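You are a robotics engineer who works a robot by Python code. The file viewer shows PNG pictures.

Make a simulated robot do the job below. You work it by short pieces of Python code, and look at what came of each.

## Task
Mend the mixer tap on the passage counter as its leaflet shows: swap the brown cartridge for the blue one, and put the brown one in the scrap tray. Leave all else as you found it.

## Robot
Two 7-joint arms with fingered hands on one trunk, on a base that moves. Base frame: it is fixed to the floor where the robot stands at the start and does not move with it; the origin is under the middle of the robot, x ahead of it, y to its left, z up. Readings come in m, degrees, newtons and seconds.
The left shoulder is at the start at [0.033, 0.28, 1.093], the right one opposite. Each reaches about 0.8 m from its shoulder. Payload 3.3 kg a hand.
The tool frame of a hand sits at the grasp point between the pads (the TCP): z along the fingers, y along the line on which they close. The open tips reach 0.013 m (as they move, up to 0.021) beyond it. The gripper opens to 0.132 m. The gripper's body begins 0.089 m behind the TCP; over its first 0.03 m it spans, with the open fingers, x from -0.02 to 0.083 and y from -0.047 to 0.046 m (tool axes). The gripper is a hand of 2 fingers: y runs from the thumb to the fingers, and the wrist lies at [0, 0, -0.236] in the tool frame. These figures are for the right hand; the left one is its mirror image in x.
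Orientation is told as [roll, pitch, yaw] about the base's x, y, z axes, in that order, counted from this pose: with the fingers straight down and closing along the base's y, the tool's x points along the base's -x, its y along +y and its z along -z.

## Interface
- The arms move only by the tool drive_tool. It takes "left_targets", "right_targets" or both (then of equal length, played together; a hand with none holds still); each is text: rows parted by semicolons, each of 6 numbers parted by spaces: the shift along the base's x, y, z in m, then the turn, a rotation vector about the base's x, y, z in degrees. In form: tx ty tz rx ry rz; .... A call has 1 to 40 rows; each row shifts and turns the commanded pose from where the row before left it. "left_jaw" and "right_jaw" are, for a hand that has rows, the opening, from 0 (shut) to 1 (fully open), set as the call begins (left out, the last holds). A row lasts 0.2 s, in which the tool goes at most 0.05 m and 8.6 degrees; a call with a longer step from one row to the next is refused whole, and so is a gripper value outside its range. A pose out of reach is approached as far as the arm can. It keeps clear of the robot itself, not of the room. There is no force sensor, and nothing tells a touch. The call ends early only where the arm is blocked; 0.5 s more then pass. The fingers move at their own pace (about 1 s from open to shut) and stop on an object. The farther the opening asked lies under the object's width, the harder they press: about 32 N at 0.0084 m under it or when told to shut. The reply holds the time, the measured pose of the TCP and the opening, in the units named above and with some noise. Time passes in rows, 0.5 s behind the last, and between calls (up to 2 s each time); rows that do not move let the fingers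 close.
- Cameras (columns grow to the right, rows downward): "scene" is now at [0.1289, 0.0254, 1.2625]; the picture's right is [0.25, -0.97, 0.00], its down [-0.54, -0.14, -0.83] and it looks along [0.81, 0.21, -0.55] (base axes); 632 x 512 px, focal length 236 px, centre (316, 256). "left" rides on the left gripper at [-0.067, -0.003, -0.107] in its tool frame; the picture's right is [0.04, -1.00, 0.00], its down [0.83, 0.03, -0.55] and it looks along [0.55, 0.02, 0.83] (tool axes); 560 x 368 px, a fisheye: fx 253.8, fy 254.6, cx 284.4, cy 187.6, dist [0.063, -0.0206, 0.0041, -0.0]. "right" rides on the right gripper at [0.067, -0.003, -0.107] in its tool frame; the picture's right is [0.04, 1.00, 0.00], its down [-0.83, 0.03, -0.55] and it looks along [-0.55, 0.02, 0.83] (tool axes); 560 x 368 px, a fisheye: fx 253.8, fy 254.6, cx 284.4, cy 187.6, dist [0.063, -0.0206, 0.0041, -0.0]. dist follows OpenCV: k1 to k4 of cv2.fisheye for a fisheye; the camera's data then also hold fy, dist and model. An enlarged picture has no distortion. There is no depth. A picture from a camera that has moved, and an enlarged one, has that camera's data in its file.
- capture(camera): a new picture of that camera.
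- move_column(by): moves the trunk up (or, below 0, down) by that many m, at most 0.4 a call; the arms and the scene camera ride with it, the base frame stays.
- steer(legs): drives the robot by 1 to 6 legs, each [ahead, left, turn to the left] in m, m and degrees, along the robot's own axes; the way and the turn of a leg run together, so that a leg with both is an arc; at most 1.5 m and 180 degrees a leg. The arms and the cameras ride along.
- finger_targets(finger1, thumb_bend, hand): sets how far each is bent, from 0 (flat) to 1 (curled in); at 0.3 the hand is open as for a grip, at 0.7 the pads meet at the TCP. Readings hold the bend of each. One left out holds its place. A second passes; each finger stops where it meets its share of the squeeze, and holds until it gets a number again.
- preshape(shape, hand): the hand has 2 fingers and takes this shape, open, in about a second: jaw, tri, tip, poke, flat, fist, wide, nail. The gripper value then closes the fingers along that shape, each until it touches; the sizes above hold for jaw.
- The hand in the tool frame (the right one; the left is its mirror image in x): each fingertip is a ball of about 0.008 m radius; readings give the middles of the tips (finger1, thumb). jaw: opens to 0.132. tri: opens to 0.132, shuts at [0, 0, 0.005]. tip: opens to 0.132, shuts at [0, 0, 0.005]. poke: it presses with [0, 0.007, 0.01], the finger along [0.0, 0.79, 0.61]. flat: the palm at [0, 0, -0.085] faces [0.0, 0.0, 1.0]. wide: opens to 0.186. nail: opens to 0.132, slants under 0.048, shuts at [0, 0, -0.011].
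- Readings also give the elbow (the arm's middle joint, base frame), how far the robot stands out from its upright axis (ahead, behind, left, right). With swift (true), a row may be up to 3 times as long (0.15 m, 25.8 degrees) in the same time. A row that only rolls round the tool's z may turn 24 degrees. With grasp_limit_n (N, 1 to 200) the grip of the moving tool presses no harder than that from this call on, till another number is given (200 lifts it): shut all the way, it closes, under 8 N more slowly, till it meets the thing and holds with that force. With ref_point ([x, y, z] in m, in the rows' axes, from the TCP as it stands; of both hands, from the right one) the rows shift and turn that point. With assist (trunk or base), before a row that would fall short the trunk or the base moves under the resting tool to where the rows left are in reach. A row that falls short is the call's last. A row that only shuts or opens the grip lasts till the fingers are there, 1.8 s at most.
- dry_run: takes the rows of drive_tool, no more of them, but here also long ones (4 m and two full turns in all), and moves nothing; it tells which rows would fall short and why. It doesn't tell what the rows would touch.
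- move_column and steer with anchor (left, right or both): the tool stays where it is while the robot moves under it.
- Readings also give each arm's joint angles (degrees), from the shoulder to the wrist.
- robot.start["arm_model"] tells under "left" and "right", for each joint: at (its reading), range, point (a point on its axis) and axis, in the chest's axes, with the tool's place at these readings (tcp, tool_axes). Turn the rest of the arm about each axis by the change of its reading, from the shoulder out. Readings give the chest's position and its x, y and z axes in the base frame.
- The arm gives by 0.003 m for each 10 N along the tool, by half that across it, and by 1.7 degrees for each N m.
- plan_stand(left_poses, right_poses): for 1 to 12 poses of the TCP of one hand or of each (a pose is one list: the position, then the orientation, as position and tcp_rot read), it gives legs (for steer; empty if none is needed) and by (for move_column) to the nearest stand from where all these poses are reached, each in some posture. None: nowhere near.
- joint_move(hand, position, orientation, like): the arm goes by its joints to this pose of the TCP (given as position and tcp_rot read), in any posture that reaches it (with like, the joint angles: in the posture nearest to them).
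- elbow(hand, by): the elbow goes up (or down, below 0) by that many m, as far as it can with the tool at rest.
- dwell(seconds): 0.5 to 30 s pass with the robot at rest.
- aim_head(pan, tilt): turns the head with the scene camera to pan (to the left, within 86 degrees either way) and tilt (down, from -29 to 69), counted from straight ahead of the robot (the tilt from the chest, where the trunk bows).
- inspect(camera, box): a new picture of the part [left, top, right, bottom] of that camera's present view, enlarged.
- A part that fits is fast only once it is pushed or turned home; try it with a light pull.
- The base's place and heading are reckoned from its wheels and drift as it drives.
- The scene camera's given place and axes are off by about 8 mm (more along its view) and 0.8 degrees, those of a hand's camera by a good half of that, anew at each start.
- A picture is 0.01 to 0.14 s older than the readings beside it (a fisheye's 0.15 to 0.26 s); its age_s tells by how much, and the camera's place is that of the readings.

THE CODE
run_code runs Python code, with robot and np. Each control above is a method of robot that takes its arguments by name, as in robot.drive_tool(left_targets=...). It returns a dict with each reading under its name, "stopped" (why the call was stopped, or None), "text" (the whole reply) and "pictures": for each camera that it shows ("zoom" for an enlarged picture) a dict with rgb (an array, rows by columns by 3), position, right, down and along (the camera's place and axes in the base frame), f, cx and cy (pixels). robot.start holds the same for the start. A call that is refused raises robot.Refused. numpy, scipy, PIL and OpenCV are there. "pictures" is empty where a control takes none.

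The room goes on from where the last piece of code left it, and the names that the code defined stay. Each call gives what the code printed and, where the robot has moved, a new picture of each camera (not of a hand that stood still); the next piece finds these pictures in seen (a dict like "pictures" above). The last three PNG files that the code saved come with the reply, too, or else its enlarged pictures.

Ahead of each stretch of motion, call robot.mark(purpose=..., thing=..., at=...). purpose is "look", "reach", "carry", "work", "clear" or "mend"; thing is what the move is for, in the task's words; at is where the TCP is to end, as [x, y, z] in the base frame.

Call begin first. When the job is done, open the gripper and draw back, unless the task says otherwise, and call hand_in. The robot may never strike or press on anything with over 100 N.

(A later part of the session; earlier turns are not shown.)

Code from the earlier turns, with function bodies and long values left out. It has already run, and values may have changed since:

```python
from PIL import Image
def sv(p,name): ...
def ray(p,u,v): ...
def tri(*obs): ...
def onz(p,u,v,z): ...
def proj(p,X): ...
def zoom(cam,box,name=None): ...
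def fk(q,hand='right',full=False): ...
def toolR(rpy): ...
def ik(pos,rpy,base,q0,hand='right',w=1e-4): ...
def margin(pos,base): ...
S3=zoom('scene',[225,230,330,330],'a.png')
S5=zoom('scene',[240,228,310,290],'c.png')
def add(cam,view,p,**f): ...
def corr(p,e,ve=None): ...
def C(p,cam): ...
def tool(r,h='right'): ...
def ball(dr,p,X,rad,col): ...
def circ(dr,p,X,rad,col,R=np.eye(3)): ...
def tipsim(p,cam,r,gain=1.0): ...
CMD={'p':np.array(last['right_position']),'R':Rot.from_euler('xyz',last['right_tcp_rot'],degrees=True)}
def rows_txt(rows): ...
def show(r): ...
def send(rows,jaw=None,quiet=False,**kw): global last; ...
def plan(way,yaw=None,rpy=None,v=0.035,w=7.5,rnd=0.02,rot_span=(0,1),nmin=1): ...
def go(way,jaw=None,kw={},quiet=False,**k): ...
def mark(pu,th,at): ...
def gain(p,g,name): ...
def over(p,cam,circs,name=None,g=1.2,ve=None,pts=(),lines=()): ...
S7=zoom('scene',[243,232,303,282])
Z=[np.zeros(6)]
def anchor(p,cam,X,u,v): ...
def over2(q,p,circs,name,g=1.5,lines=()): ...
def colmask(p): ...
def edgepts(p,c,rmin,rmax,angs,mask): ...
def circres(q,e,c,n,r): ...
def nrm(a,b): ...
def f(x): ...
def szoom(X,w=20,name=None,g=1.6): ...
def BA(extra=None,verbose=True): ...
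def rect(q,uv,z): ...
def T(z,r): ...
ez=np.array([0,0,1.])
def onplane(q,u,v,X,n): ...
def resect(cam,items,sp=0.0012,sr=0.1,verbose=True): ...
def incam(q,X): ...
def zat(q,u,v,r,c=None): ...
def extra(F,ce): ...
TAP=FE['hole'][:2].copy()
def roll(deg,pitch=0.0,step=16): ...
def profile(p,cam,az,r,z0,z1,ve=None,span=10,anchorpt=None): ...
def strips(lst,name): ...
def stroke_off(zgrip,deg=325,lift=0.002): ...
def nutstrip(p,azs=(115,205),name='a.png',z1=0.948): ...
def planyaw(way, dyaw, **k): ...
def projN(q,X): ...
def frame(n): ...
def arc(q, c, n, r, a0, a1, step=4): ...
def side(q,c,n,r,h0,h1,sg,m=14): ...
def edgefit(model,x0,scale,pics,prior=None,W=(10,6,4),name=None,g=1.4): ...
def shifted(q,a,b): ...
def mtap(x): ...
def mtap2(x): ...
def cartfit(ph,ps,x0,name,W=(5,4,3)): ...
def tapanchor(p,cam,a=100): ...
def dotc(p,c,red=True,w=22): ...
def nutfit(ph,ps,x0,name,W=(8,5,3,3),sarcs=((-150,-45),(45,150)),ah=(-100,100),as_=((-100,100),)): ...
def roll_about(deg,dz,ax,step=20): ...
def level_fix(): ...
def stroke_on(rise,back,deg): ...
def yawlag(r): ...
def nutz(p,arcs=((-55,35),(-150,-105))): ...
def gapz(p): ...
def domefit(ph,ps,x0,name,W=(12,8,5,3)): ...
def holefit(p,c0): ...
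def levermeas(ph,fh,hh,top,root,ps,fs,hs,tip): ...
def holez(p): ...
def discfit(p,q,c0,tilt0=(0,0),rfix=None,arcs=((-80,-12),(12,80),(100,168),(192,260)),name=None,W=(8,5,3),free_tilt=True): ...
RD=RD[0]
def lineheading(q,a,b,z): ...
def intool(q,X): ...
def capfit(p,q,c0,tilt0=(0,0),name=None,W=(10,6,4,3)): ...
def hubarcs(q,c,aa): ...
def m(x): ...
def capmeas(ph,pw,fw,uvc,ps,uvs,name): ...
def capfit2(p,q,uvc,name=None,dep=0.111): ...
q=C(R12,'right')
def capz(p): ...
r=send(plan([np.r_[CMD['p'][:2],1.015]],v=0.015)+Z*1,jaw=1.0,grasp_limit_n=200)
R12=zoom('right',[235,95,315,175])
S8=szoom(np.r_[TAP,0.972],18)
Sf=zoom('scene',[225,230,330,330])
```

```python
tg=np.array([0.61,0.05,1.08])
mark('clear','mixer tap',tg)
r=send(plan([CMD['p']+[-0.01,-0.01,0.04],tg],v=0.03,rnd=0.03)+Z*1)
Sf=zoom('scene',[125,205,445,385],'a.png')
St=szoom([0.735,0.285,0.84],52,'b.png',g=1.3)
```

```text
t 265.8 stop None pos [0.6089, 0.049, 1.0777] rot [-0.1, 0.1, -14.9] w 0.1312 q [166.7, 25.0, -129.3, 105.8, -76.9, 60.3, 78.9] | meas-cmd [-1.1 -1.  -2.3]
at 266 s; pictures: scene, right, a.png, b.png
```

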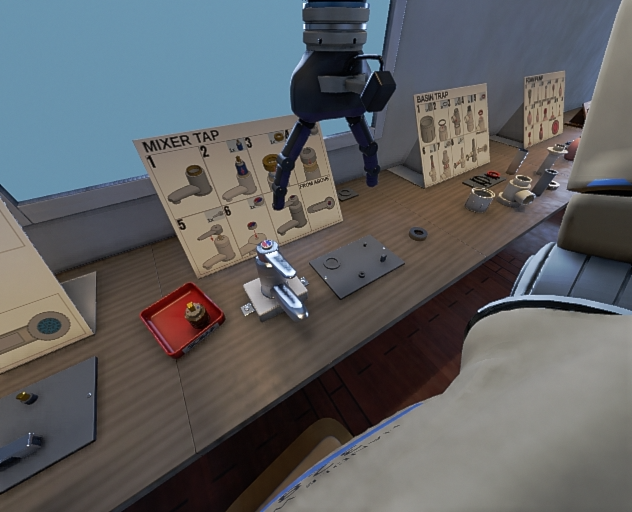

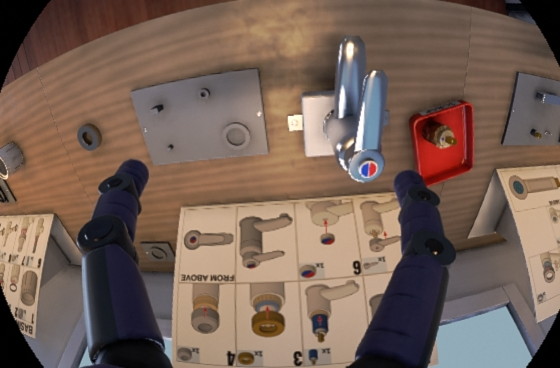

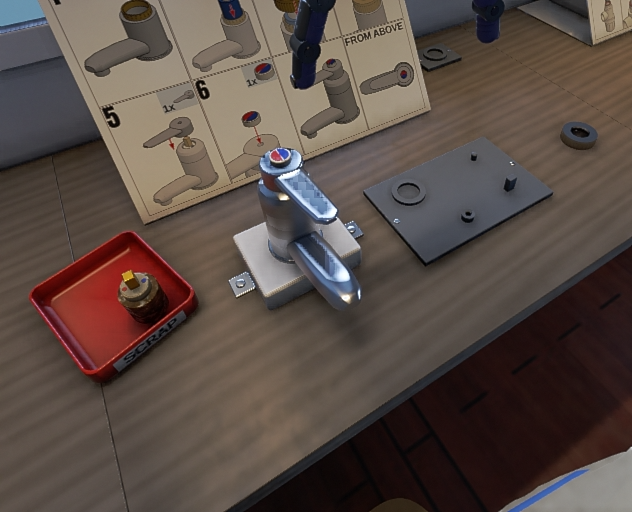

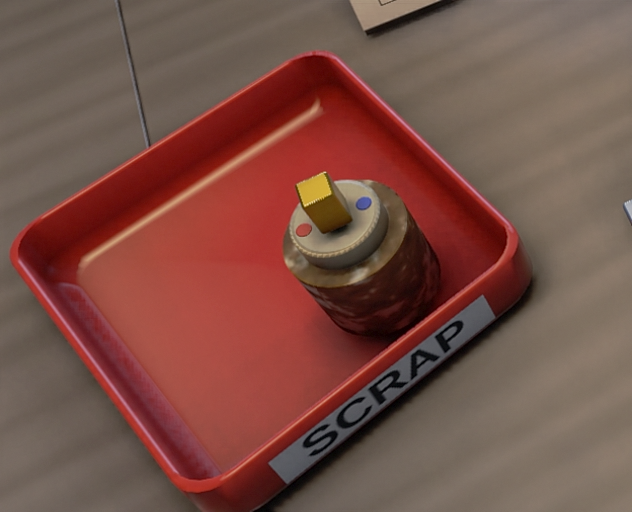

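Request:
hand_in()

```text
Handed in.
```

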